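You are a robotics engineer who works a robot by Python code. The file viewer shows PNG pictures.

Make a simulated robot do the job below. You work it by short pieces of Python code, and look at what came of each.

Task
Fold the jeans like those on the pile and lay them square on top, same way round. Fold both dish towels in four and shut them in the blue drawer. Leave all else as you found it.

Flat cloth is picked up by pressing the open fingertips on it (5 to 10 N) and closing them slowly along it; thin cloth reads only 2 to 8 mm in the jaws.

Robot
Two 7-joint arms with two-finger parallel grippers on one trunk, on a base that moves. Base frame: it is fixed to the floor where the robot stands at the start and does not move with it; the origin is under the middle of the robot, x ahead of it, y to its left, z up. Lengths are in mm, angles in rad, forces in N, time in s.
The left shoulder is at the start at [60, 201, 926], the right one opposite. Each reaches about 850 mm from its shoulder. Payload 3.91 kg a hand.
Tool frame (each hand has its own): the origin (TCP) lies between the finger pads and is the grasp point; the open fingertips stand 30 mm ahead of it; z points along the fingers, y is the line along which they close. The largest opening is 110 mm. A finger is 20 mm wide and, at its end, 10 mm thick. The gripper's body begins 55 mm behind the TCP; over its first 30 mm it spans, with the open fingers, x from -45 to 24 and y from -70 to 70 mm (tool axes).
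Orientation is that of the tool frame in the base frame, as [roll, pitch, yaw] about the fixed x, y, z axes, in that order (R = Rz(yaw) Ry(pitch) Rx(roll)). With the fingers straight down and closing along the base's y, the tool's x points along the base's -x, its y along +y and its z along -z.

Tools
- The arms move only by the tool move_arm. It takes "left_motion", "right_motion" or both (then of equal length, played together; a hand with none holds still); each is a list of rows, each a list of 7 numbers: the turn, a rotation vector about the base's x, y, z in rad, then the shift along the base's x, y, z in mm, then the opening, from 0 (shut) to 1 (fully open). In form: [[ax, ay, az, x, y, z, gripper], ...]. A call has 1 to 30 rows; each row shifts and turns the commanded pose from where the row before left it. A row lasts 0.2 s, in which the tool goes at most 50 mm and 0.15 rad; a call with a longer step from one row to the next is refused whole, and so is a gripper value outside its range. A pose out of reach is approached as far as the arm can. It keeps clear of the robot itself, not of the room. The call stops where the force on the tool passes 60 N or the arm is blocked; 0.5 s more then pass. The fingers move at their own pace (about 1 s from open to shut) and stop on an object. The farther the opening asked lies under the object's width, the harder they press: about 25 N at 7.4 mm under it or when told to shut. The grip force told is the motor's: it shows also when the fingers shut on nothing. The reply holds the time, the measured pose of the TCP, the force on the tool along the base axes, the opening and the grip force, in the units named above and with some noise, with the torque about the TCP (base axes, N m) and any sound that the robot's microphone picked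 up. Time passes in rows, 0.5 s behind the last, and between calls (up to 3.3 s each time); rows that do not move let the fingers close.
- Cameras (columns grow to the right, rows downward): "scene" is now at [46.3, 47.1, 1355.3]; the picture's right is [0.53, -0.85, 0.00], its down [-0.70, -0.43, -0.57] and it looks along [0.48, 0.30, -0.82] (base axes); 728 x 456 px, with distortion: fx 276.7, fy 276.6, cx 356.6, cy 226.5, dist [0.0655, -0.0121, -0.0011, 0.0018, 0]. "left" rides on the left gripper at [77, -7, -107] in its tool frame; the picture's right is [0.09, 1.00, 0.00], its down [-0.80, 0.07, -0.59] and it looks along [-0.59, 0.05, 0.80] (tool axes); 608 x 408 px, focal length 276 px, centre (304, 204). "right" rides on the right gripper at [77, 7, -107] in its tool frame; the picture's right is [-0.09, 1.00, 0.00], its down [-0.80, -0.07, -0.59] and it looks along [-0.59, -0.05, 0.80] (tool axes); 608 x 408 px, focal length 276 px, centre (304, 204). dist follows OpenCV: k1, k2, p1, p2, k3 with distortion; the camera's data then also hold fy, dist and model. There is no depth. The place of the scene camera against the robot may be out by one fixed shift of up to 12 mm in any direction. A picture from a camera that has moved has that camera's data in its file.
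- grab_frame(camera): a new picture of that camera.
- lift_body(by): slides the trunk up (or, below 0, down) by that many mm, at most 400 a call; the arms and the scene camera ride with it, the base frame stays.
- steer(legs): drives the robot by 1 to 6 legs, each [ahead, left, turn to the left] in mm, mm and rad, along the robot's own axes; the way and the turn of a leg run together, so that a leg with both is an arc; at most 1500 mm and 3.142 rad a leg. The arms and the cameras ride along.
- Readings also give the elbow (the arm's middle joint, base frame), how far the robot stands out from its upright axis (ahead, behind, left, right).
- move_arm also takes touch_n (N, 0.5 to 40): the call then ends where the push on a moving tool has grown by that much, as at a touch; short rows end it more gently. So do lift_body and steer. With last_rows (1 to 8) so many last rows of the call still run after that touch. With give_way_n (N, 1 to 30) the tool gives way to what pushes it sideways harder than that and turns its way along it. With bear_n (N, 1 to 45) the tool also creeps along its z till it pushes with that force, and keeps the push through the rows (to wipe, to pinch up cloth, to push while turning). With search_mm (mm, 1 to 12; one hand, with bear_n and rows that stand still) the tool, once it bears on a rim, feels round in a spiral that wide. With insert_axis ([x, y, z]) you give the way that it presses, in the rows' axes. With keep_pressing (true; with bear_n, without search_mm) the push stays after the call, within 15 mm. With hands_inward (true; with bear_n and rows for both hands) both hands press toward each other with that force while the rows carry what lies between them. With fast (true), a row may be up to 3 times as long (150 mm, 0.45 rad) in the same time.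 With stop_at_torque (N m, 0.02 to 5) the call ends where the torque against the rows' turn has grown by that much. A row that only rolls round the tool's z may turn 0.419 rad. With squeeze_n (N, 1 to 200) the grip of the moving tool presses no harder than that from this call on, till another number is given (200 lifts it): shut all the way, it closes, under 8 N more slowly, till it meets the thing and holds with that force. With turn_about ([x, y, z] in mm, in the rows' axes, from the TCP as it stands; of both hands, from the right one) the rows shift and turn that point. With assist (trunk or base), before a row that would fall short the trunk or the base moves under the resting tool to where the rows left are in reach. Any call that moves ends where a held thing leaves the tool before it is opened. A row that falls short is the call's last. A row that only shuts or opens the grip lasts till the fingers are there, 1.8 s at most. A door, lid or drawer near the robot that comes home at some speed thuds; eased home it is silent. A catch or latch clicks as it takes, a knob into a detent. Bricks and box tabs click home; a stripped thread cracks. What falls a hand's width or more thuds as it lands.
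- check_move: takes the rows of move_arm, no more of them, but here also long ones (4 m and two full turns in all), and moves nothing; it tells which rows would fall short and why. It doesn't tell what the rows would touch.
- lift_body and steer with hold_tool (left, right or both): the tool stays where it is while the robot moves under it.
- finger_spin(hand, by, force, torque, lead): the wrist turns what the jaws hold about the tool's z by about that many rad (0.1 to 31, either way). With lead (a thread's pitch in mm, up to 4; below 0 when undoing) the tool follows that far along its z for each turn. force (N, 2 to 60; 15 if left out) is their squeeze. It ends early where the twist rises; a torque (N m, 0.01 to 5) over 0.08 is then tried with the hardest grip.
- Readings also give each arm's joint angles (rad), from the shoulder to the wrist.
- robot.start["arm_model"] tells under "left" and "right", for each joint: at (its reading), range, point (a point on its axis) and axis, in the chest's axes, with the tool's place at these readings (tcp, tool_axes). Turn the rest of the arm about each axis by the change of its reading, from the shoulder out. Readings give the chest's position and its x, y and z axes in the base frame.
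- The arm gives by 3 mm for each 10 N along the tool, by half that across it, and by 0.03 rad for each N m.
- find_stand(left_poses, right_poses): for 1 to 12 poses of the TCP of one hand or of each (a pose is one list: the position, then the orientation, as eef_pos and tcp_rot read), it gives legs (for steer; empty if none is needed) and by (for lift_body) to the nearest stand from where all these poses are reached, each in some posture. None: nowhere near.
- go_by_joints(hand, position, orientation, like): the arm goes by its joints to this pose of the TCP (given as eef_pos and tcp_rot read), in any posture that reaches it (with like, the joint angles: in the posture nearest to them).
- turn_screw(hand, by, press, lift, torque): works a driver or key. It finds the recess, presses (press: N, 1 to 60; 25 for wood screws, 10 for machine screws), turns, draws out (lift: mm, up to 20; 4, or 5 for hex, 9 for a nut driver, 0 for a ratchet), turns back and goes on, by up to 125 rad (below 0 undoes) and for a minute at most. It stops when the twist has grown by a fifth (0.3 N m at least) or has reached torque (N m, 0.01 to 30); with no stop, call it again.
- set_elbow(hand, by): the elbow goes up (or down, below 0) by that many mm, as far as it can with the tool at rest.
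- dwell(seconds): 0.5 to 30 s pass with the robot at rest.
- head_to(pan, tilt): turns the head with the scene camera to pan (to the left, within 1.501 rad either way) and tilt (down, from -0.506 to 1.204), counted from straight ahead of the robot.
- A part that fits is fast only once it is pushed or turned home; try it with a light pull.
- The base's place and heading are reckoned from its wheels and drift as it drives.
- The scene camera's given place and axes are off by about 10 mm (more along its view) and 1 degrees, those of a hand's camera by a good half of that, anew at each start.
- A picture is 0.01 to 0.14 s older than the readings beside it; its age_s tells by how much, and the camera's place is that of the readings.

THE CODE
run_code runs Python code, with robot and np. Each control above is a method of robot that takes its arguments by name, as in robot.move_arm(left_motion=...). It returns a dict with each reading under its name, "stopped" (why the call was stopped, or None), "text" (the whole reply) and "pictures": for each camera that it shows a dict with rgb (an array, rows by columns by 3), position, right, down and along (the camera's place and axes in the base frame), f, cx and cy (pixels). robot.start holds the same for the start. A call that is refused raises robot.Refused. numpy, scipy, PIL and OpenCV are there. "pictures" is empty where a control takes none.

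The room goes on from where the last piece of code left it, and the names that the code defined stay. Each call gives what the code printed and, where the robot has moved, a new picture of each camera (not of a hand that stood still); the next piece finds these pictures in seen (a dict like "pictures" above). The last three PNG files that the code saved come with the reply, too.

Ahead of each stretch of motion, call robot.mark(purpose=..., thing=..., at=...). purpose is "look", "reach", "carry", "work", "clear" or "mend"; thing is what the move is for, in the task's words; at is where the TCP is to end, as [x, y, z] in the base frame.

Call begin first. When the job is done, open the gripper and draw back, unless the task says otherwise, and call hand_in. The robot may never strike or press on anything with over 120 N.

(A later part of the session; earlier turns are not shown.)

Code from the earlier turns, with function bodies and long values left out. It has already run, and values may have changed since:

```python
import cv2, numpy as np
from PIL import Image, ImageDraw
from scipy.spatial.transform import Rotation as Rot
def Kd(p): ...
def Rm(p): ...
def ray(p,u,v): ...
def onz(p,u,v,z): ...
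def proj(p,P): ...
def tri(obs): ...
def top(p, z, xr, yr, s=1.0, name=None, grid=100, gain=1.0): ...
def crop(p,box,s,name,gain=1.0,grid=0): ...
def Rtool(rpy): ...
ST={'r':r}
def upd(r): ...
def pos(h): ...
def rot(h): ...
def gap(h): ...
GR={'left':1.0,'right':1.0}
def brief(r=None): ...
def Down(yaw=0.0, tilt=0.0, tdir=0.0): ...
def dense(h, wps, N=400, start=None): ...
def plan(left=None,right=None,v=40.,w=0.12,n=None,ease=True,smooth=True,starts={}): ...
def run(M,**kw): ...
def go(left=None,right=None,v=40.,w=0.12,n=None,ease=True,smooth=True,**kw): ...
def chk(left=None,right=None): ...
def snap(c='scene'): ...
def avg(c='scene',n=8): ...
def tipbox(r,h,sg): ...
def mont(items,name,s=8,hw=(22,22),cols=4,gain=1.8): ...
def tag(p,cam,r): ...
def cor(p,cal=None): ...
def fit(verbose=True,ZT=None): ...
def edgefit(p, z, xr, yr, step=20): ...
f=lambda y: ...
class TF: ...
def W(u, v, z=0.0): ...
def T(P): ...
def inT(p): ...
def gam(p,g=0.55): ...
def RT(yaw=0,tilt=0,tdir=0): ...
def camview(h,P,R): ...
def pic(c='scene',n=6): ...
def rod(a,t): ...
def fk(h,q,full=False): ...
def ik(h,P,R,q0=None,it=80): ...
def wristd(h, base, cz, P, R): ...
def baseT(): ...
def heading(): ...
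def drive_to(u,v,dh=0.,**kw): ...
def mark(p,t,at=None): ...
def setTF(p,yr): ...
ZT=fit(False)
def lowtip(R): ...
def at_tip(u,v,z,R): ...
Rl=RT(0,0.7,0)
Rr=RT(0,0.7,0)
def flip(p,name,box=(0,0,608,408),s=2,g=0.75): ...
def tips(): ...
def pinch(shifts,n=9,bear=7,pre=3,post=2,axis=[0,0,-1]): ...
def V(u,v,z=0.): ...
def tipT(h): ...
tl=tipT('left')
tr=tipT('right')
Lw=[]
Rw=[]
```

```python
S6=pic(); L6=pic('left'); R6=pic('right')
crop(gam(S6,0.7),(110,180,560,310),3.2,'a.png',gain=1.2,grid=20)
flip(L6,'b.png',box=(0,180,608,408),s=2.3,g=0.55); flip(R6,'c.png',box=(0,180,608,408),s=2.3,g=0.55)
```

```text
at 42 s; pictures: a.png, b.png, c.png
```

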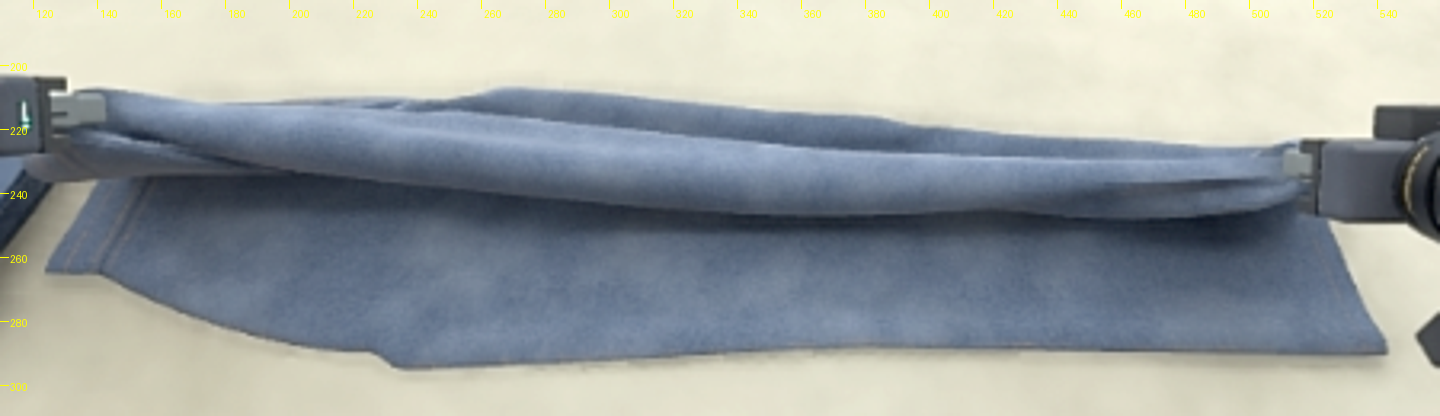

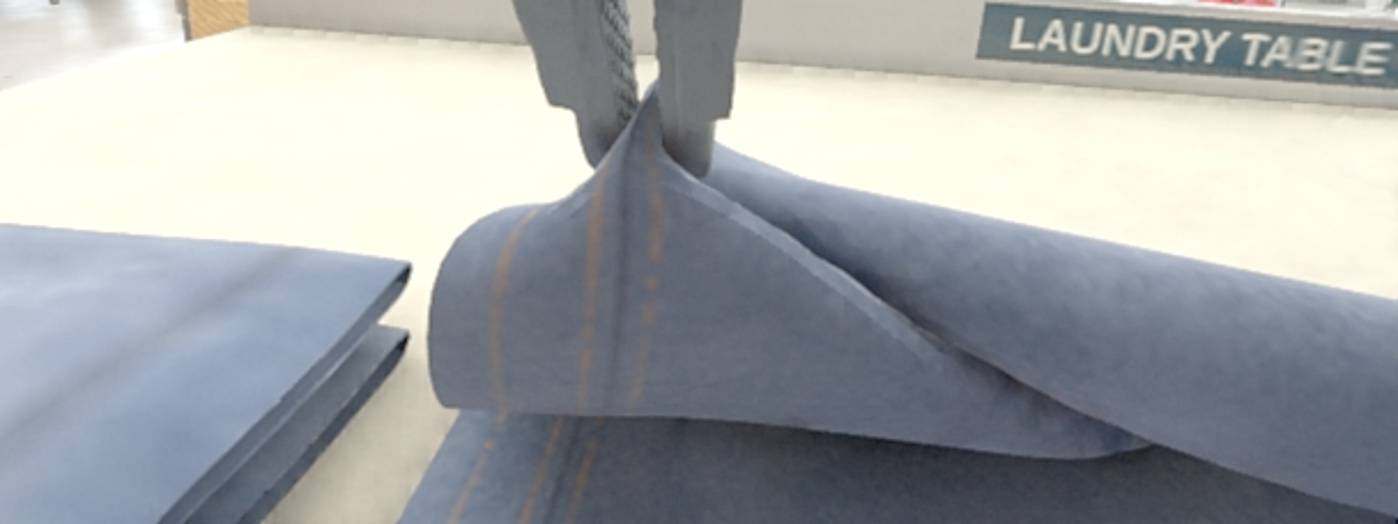

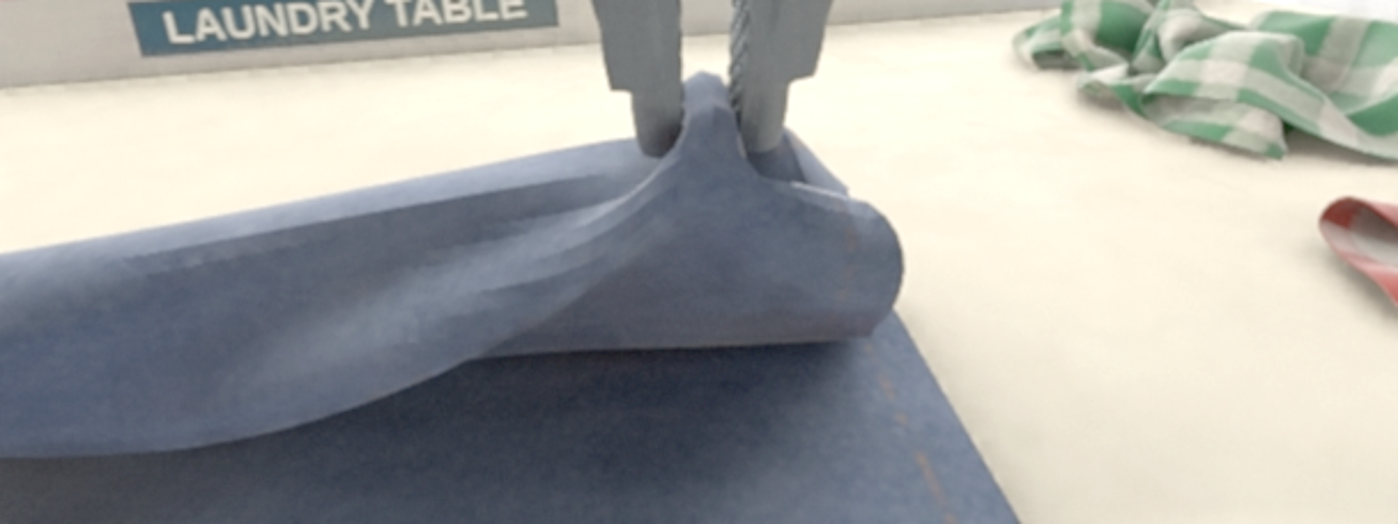

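```python
s,l,rr_=inT(S6),inT(L6),inT(R6)
def at_v(p,u,v,vv):
    r=ray(p,u,v);o=p['position'];return o+r*(vv-o[1])/r[1]
for px in [(220,236),(260,239),(300,243),(380,247),(420,246),(470,248),(260,215),(300,220),(380,228),(460,229),(270,207),(380,216),(460,223)]:
    print(px,[onz(s,*px,z).round() for z in (830,860,890,920)])
import matplotlib; matplotlib.use('Agg'); import matplotlib.pyplot as plt
fig,ax=plt.subplots(1,3,figsize=(15,6))
def seg(a,p,px,vv,c):
    pass
# silhouettes as curves in section planes v=const
def section(a,p,pts,vv,c,lab):
    X=np.array([at_v(p,u,v,vv) for u,v in pts]); a.plot(X[:,0],X[:,2],c,label=lab)
def unflip(x,y,s=2.3,y0=180): return (607-(x/s),407-(y/s+y0))
Llow=[unflip(*q) for q in [(720,190),(800,262),(940,350),(1050,405),(1150,443),(1280,487),(1398,520)]]
Ltop=[unflip(*q) for q in [(716,143),(810,183),(1000,225),(1200,262),(1398,297)]]
Rlow=[unflip(*q) for q in [(600,260),(480,355),(350,412),(200,448),(100,457),(0,457)]]
Rtop=[unflip(*q) for q in [(635,140),(450,173),(200,215),(0,252)]]
for a,vv in zip(ax,(1340,1150,900)):
    section(a,l,Llow,vv,'r.-','Llow'); section(a,l,Ltop,vv,'m.-','Ltop'); section(a,rr_,Rlow,vv,'b.-','Rlow'); section(a,rr_,Rtop,vv,'c.-','Rtop')
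    for curve,c in (([(160,224),(220,236),(260,239),(300,243),(380,247),(420,246),(470,248)],'g'),([(160,210),(200,213),(260,215),(300,220),(380,228),(460,229)],'y')):
        cu=np.array(curve,float); o=[]
        for z in (820,950):
            X=np.array([onz(s,u,v,z) for u,v in cu]); o.append((np.interp(vv,X[::-1,1],X[::-1,0]),z))
        a.plot(*np.array(o).T,c)
    a.set_xlim(50,400);a.set_ylim(800,1000);a.set_aspect(1);a.grid();a.set_title(vv)
ax[0].legend(); plt.tight_layout(); plt.savefig('a.png')
```

```text
(220, 236) [array([ 247., 1411.,  830.]), array([ 227., 1394.,  860.]), array([ 208., 1377.,  890.]), array([ 188., 1360.,  920.])]
(260, 239) [array([ 237., 1305.,  830.]), array([ 218., 1293.,  860.]), array([ 199., 1281.,  890.]), array([ 180., 1270.,  920.])]
(300, 243) [array([ 225., 1198.,  830.]), array([ 206., 1192.,  860.]), array([ 188., 1185.,  890.]), array([ 169., 1178.,  920.])]
(380, 247) [array([213., 987., 830.]), array([195., 990., 860.]), array([177., 994., 890.]), array([159., 997., 920.])]
(420, 246) [array([216., 882., 830.]), array([198., 890., 860.]), array([180., 899., 890.]), array([162., 907., 920.])]
(470, 248) [array([210., 753., 830.]), array([192., 768., 860.]), array([175., 782., 890.]), array([157., 797., 920.])]
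(260, 215) [array([ 318., 1321.,  830.]), array([ 295., 1308.,  860.]), array([ 272., 1295.,  890.]), array([ 249., 1283.,  920.])]
(300, 220) [array([ 300., 1207.,  830.]), array([ 278., 1200.,  860.]), array([ 256., 1193.,  890.]), array([ 234., 1185.,  920.])]
(380, 228) [array([273., 984., 830.]), array([253., 987., 860.]), array([232., 991., 890.]), array([211., 994., 920.])]
(460, 229) [array([270., 766., 830.]), array([250., 780., 860.]), array([229., 794., 890.]), array([208., 808., 920.])]
(270, 207) [array([ 347., 1298.,  830.]), array([ 322., 1286.,  860.]), array([ 298., 1275.,  890.]), array([ 274., 1263.,  920.])]
(380, 216) [array([315., 982., 830.]), array([292., 985., 860.]), array([269., 989., 890.]), array([246., 992., 920.])]
(460, 223) [array([291., 761., 830.]), array([269., 776., 860.]), array([247., 790., 890.]), array([226., 804., 920.])]
Traceback (most recent call last):
  File "code24", line 7, in <module>
    import matplotlib; matplotlib.use('Agg'); import matplotlib.pyplot as plt
    ^^^^^^^^^^^^^^^^^
ModuleNotFoundError: No module named 'matplotlib'
at 42 s; pictures: none, as the robot has not moved
```

```python
def unflip(x,y,s=2.3,y0=180): return (607-(x/s),407-(y/s+y0))
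Llow=[unflip(*q) for q in [(720,190),(800,262),(940,350),(1050,405),(1150,443),(1280,487),(1398,520)]]
Ltop=[unflip(*q) for q in [(716,143),(810,183),(1000,225),(1200,262),(1398,297)]]
Rlow=[unflip(*q) for q in [(600,260),(480,355),(350,412),(200,448),(100,457),(0,457)]]
Rtop=[unflip(*q) for q in [(635,140),(450,173),(200,215),(0,252)]]
I=Image.new('RGB',(1500,800),'white'); d=ImageDraw.Draw(I)
for k,vv in enumerate((1400,1340,1250,1000,880,800)):
    ox=(k%3)*500; oy=(k//3)*400
    f=lambda u,z:(ox+(u-80)*1.6,oy+(1000-z)*1.9)
    for u in range(100,400,50): d.line([f(u,800),f(u,1000)],fill='#ddd'); d.text(f(u,1000),str(u),fill='k' and 'black')
    for z in range(800,1000,50): d.line([f(80,z),f(380,z)],fill='#ddd'); d.text(f(80,z+6),str(z),fill='black')
    d.text((ox+250,oy+20),'v=%d'%vv,fill='black')
    for p,pts,c in ((l,Llow,'red'),(l,Ltop,'magenta'),(rr_,Rlow,'blue'),(rr_,Rtop,'cyan')):
        if (p is l)!=(vv>1100): continue
        X=[at_v(p,u,v,vv) for u,v in pts]; X=[x for x in X if 60<x[0]<390 and 790<x[2]<1000]
        if len(X)>1: d.line([f(x[0],x[2]) for x in X],fill=c,width=2)
    for curve,c in (([(160,224),(220,236),(260,239),(300,243),(380,247),(420,246),(470,248)],'green'),([(160,210),(200,213),(260,215),(300,220),(380,228),(460,229)],'orange')):
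        cu=np.array(curve,float); o=[]
        for z in (820,950):
            X=np.array([onz(s,u,v,z) for u,v in cu]); o.append(f(np.interp(vv,X[::-1,1],X[::-1,0]),z))
        d.line(o,fill=c,width=2)
I.save('a.png')
```

```text
at 42 s; pictures: a.png
```

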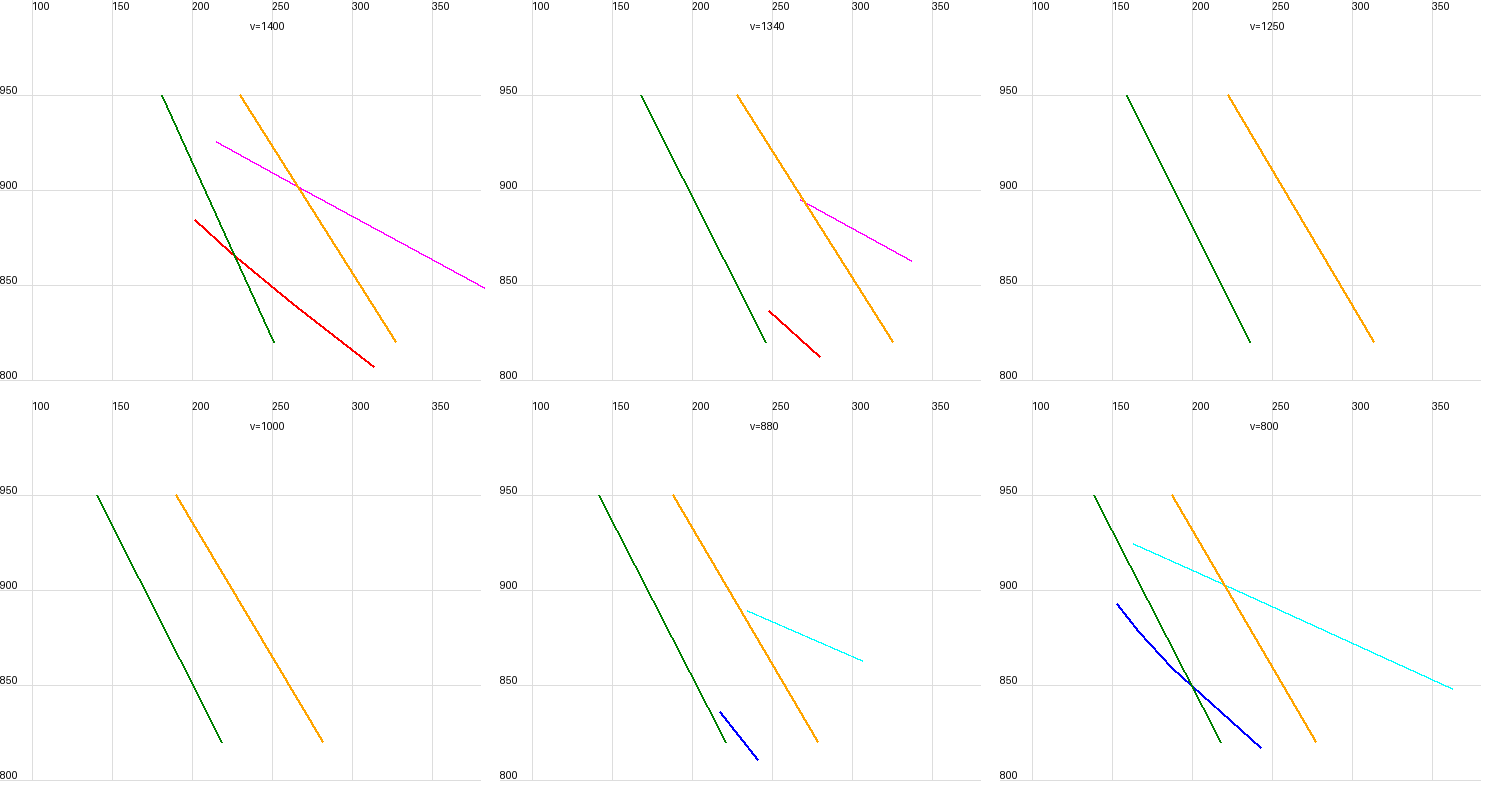

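```python
tl=tipT('left'); tr=tipT('right')
Lw=[(at_tip(240,tl[1]+.5,905,Rl),),(at_tip(265,tl[1]+1,886,Rl),),(at_tip(295,tl[1]+1,874,Rl),)]
Rw=[(at_tip(203,tr[1]-.5,893,Rr),),(at_tip(228,tr[1]-1,875,Rr),),(at_tip(258,tr[1]-1,864,Rr),)]
go(left=Lw,right=Rw,v=16); brief(); tips()
S6=pic(); L6=pic('left'); R6=pic('right')
crop(gam(S6,0.7),(110,180,560,310),3.2,'a.png',gain=1.2,grid=20)
flip(L6,'b.png',box=(0,180,608,408),s=2.3,g=0.55); flip(R6,'c.png',box=(0,180,608,408),s=2.3,g=0.55)
```

```text
t 43.7 stopped: None | base [259.4, 1092.8, -0.064] chest z 1025.8
  left [785.4, 1557.4, 903.6] [-3.136, 0.691, 3.082] F [-0.3, -1.8, -0.3] gap 7.4 g 6.8 elb [437.0, 1492.9, 1275.0]
  right [696.2, 682.0, 893.1] [3.131, 0.691, 3.077] F [-0.3, 0.8, -0.3] gap 10.9 g 23.1 elb [345.0, 659.0, 1272.0]
  >> left joints allow a turn about the tool's z of [3.142, -4.712]
  >> right joints allow a turn about the tool's z of [5.934, -3.84]
left tip [ 294.852 1556.725  874.109] gap 7.4 F [-0.3, -1.8, -0.3]
right tip [257.602 678.009 863.61 ] gap 10.9 F [-0.3, 0.8, -0.3]
at 44 s; pictures: scene, right, left, a.png, b.png, c.png
```

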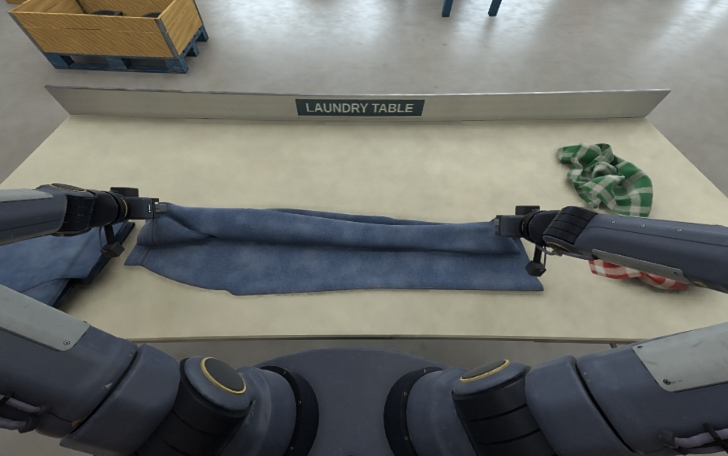

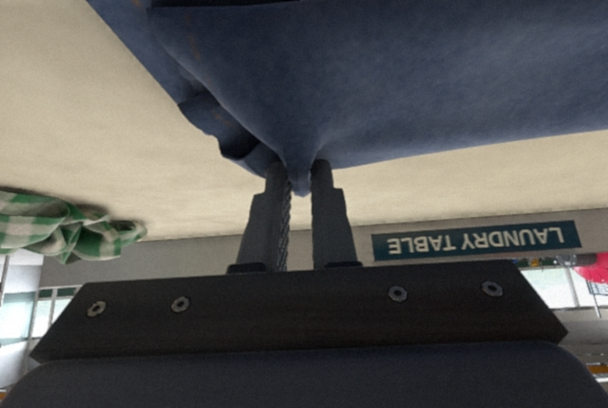

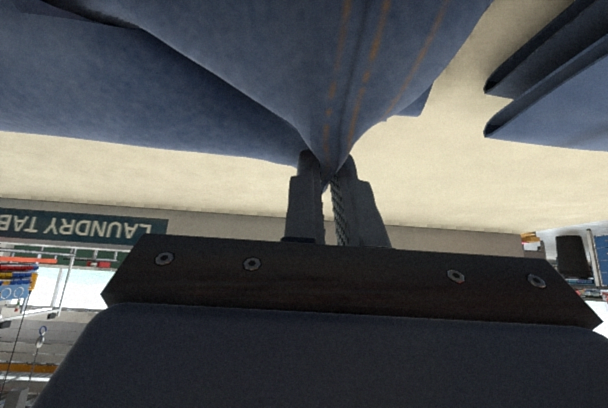

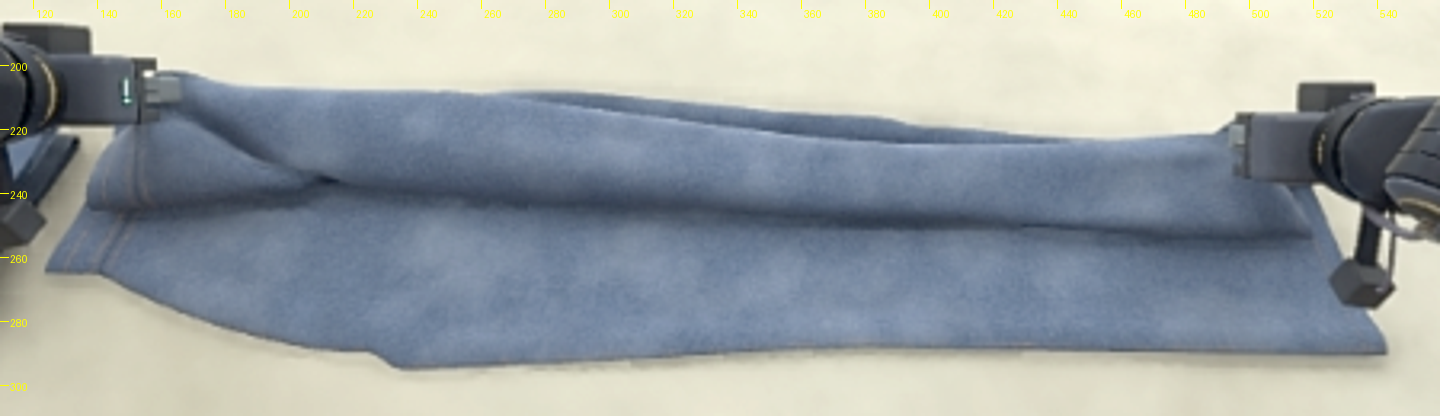

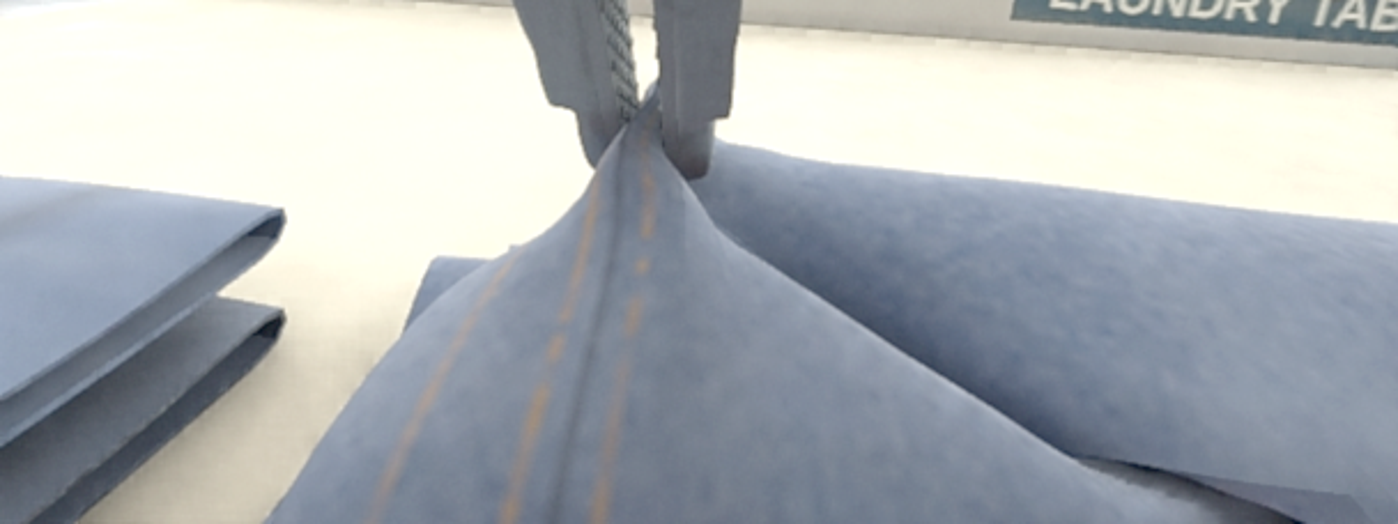

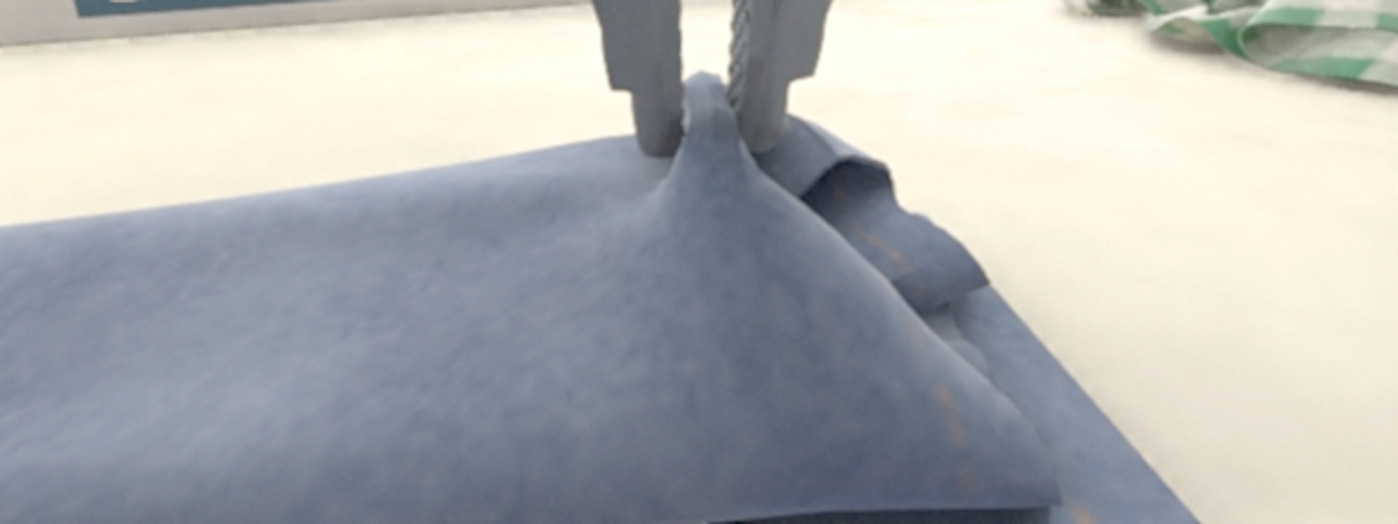

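```python
S6=pic('scene',30); L6=pic('left',15); R6=pic('right',15)
def enh(p,k=3.0):
    a=p['rgb'].astype(np.float32); lum=a.mean(2,keepdims=True); loc=cv2.GaussianBlur(lum[...,0],(0,0),12)[...,None]
    rb=(a[...,0]-a[...,2])/(lum[...,0]+10); rb=rb-cv2.GaussianBlur(rb,(0,0),3)
    o=255*(a/255)**0.6*1.3; o[...,0]+=np.clip(rb,0,1)*700*k/3; o[...,2]-=np.clip(rb,0,1)*500*k/3
    q=dict(p); q['rgb']=np.clip(o,0,255).astype(np.uint8); return q
crop(enh(S6),(115,190,345,305),6.3,'a.png',grid=20)
crop(enh(S6),(325,190,555,305),6.3,'b.png',grid=20)
q=enh(L6,2); q['rgb']=q['rgb'][::-1,::-1].copy(); crop(q,(260,220,608,408),4,'c.png')
```

```text
at 44 s; pictures: a.png, b.png, c.png
```

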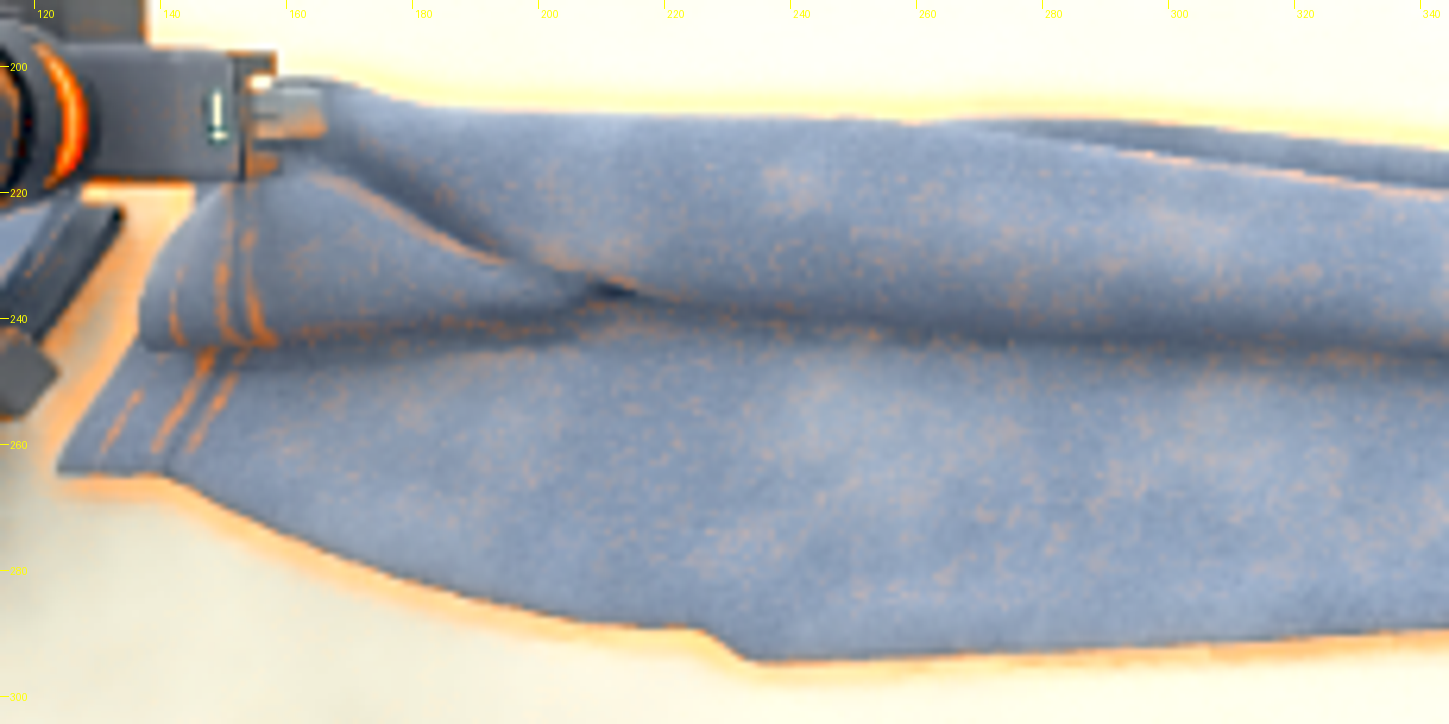

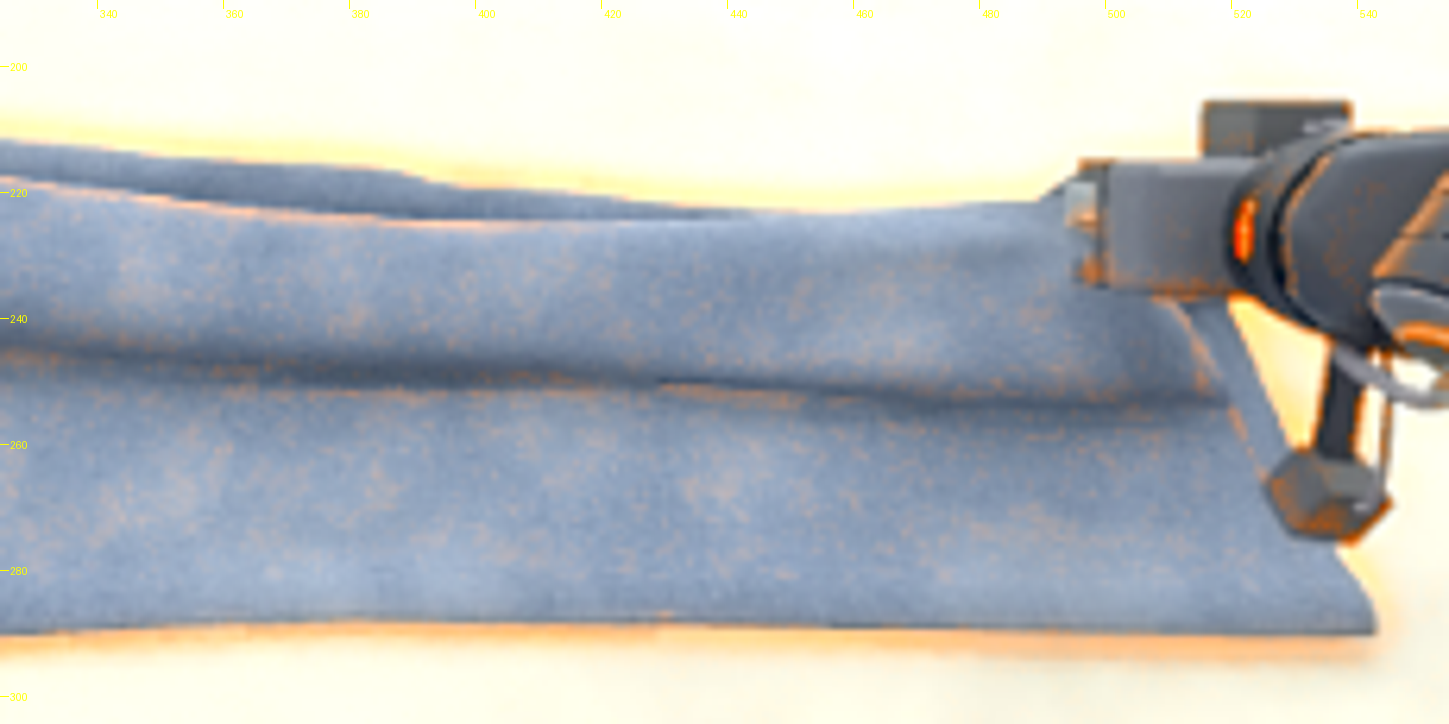

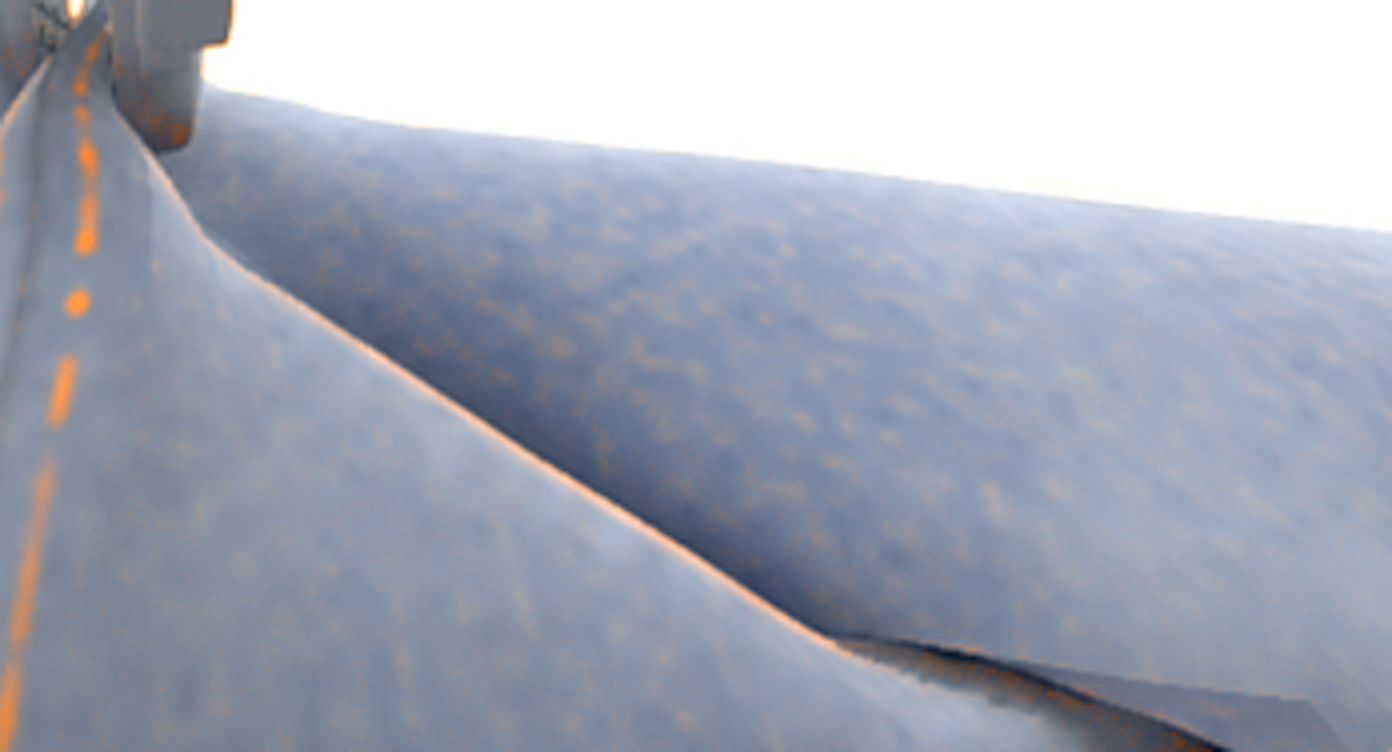

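```python
def look3(g=0.55):
    global S6,L6,R6
    S6=pic('scene',12); L6=pic('left'); R6=pic('right')
    crop(gam(S6,0.7),(110,160,560,310),3.2,'a.png',gain=1.2,grid=20)
    flip(L6,'b.png',box=(0,180,608,408),s=2.3,g=g); flip(R6,'c.png',box=(0,180,608,408),s=2.3,g=g)
mark('mend','jeans, tucked edge of the leg',at_tip(385,1558,868,Rl))
go(left=[(at_tip(385,1559,868,Rl),)],right=[(at_tip(350,675,860,Rr),)],v=18); brief(); tips(); look3()
```

```text
t 45.4 stopped: None | base [259.4, 1092.8, -0.064] chest z 1025.9
  left [875.0, 1553.5, 897.5] [-3.136, 0.691, 3.08] F [-0.7, -2.9, -0.7] gap 7.5 g 7.2 elb [507.0, 1481.0, 1244.0]
  right [788.2, 673.6, 888.9] [3.129, 0.691, 3.075] F [0.1, 2.0, 0.0] gap 11.0 g 22.6 elb [403.0, 633.0, 1225.0]
  >> left joints allow a turn about the tool's z of [2.967, -4.538]
  >> right joints allow a turn about the tool's z of [6.283, -0.524]
left tip [ 384.525 1558.11   868.009] gap 7.5 F [-0.7, -2.9, -0.7]
right tip [349.939 675.105 859.41 ] gap 11.0 F [0.1, 2.0, 0.0]
at 46 s; pictures: scene, right, left, a.png, b.png, c.png
```

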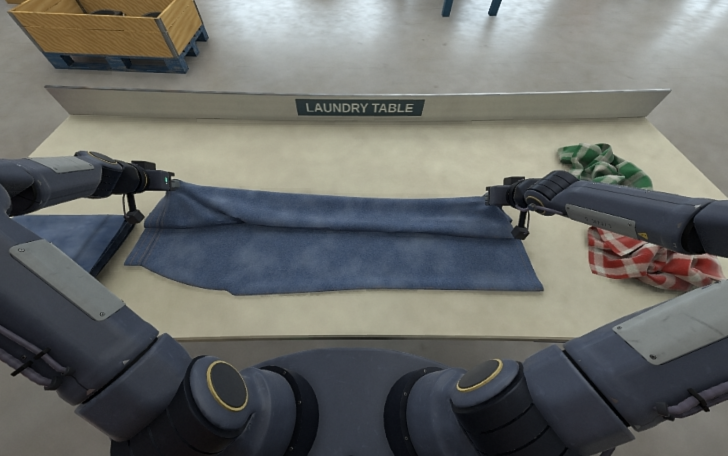

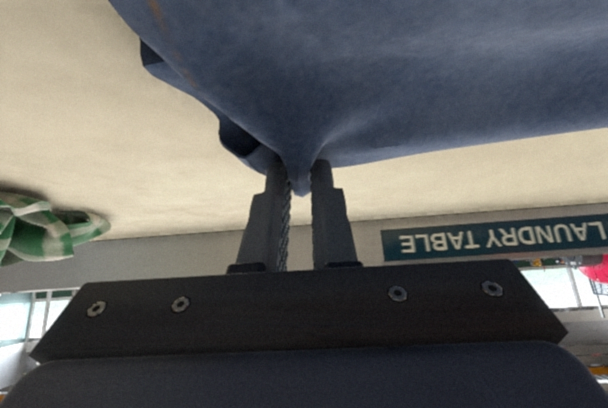

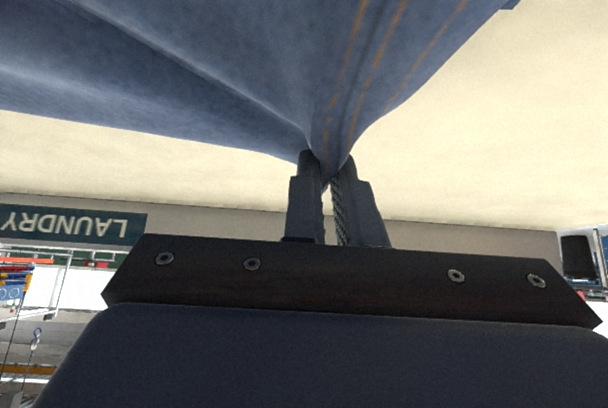

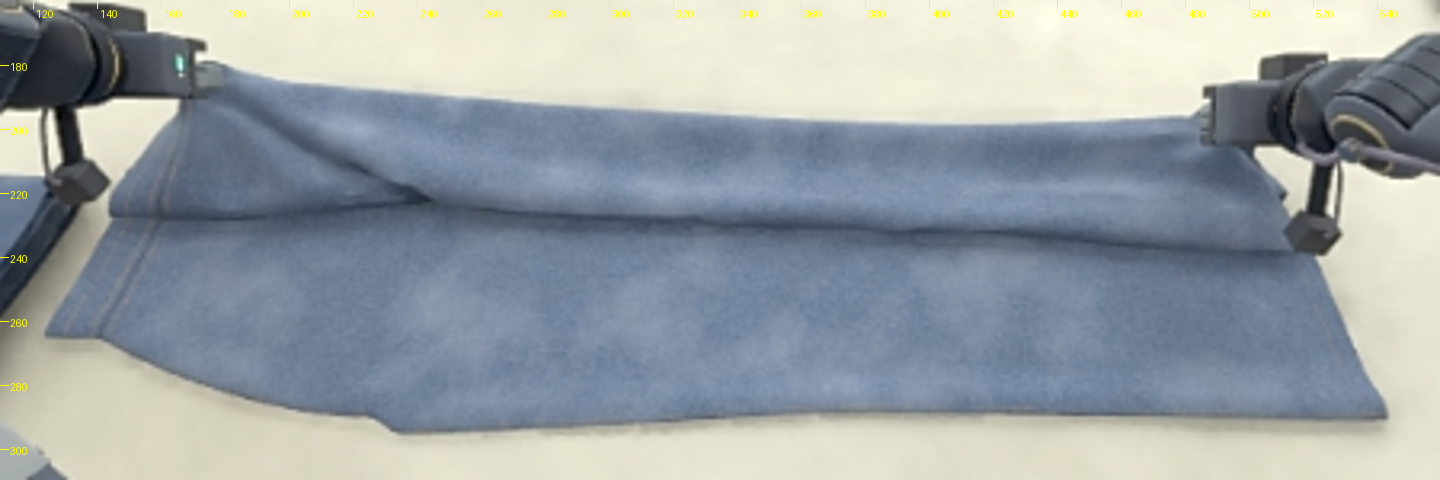

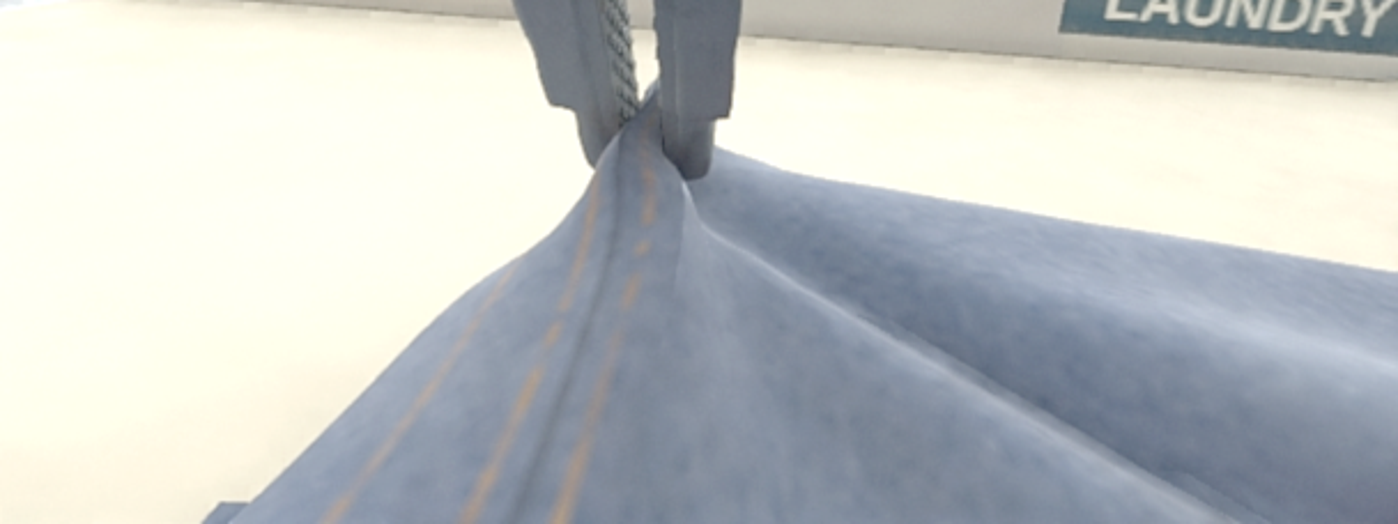

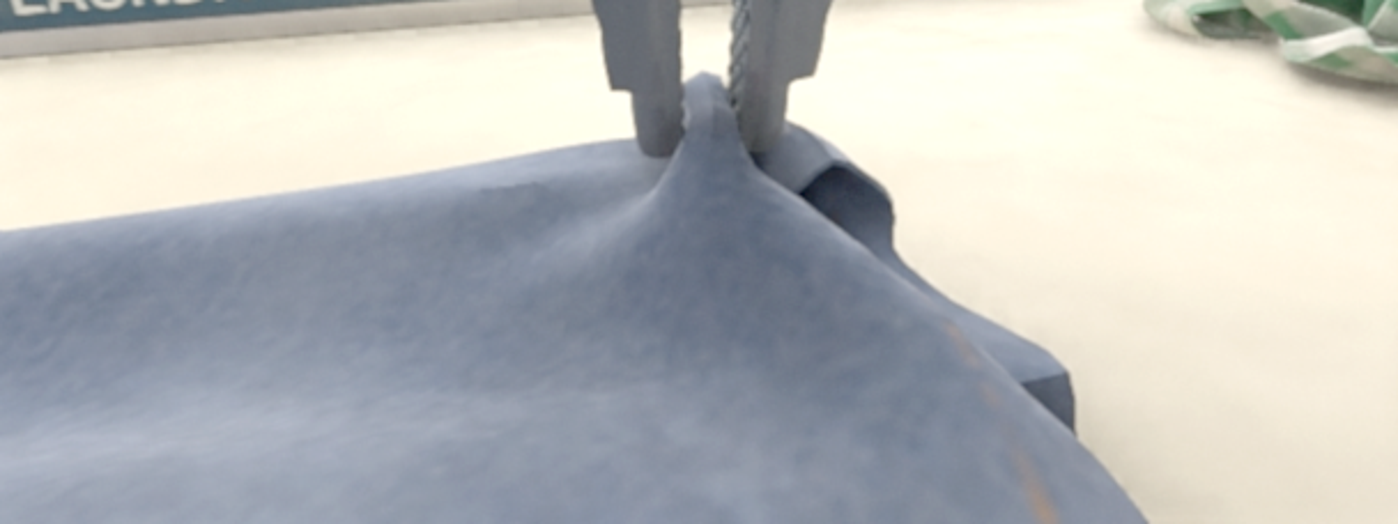

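```python
mark('work','jeans, fold leg on leg',at_tip(205,1558,858,Rl))
go(left=[(at_tip(300,1559,890,Rl),),(at_tip(235,1560,880,Rl),),(at_tip(207,1560,860,Rl),)],right=[(at_tip(255,674,885,Rr),),(at_tip(180,674,875,Rr),),(at_tip(148,674,857,Rr),)],v=22); brief(); tips(); look3()
```

```text
t 48.4 stopped: None | base [259.4, 1092.8, -0.064] chest z 1025.9
  left [698.2, 1565.8, 889.7] [-3.135, 0.695, 3.084] F [0.6, -3.1, -0.5] gap 7.7 g 7.4 elb [377.0, 1502.0, 1285.0]
  right [586.5, 685.7, 887.3] [3.136, 0.695, 3.08] F [1.0, 3.1, -0.3] gap 11.0 g 23.2 elb [305.0, 717.0, 1318.0]
  >> left joints allow a turn about the tool's z of [2.967, -5.061]
  >> right joints allow a turn about the tool's z of [6.283, -0.175]
left tip [ 207.425 1559.944  860.255] gap 7.7 F [0.6, -3.1, -0.5]
right tip [147.993 675.096 857.855] gap 11.0 F [1.0, 3.1, -0.3]
at 49 s; pictures: scene, right, left, a.png, b.png, c.png
```

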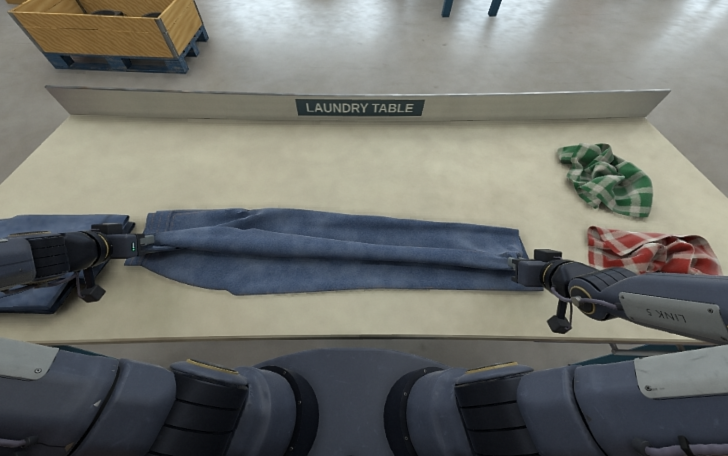

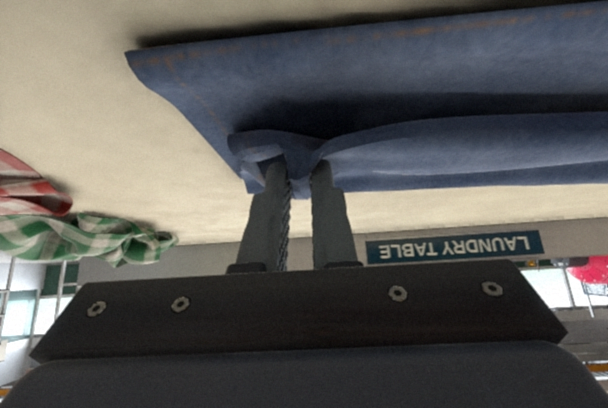

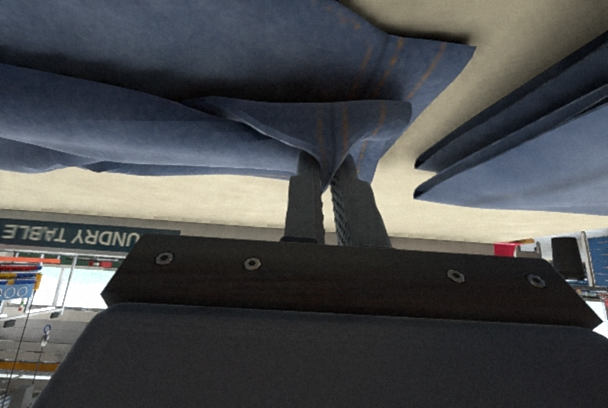

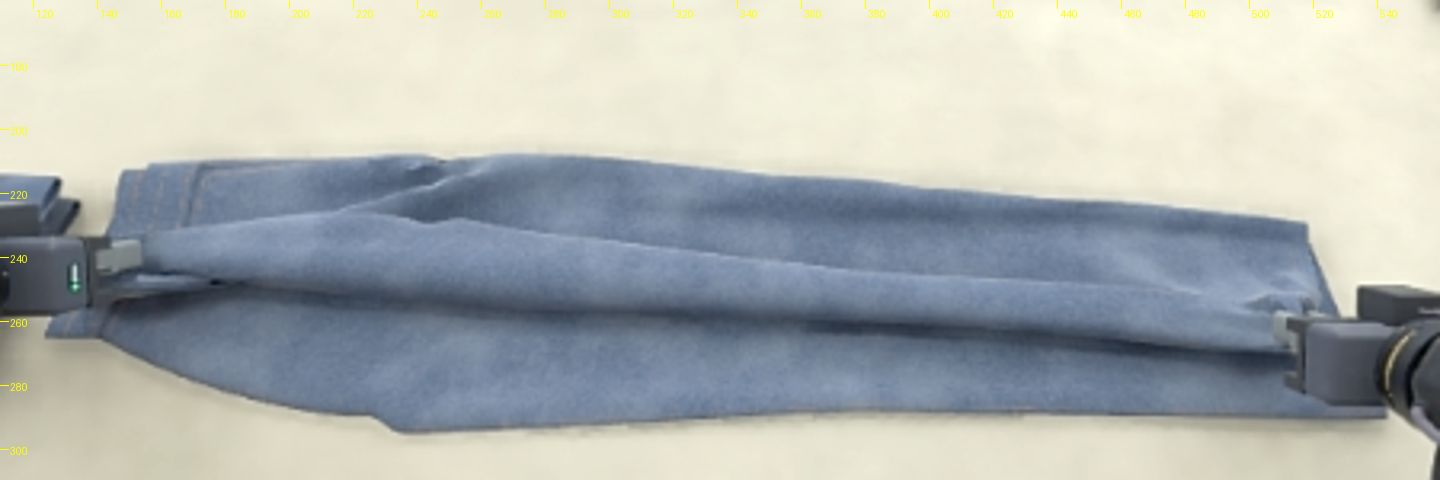

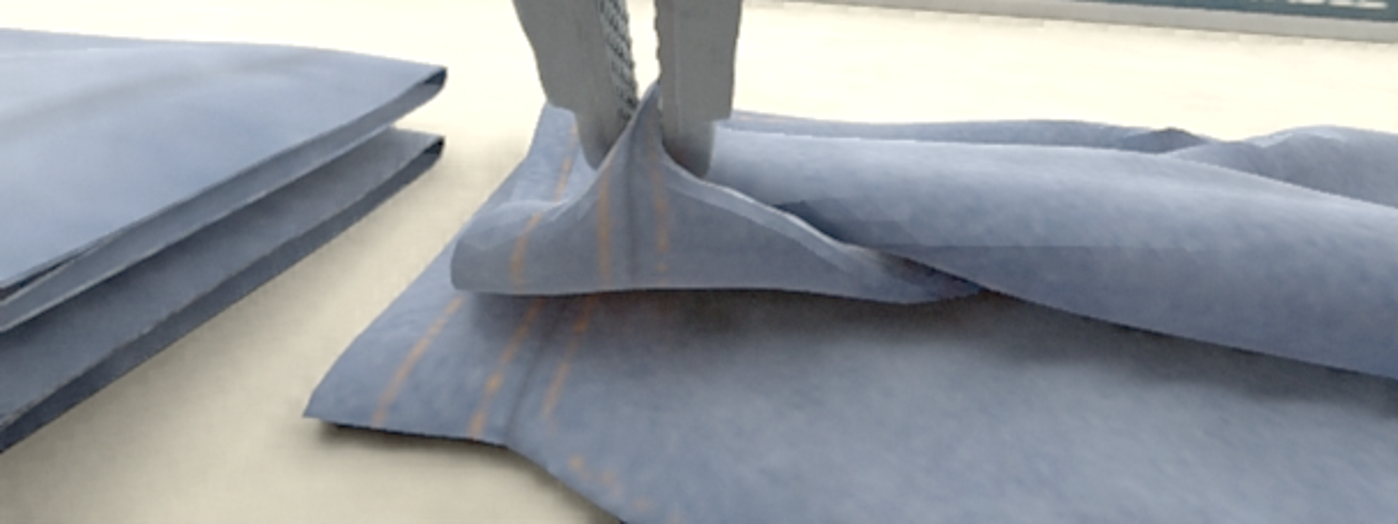

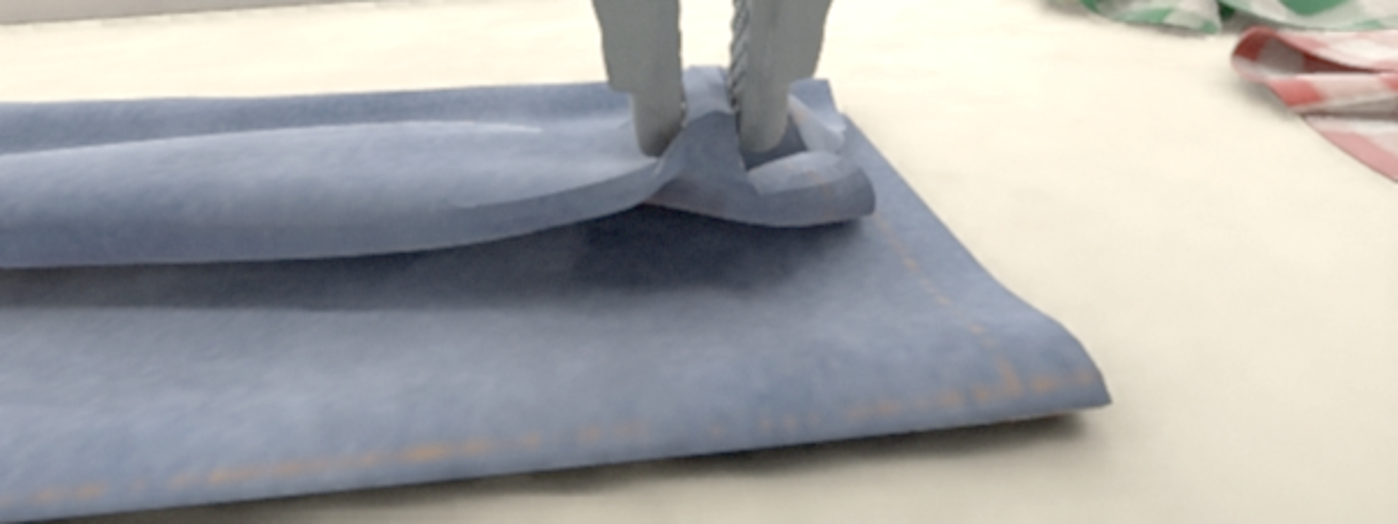

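```python
top(inT(gam(S6,0.75)),ZT+25,(0,450),(550,1700),1.25,'a.png',gain=1.15,grid=50)
print(ST['r']['right_joint angles'],ST['r']['left_joint angles'])
```

```text
[1.377, 0.18, 0.621, 2.368, 1.969, 0.201, -2.847] [1.314, 0.354, 0.492, 1.934, 0.738, 0.278, -1.681]
at 49 s; pictures: a.png
```

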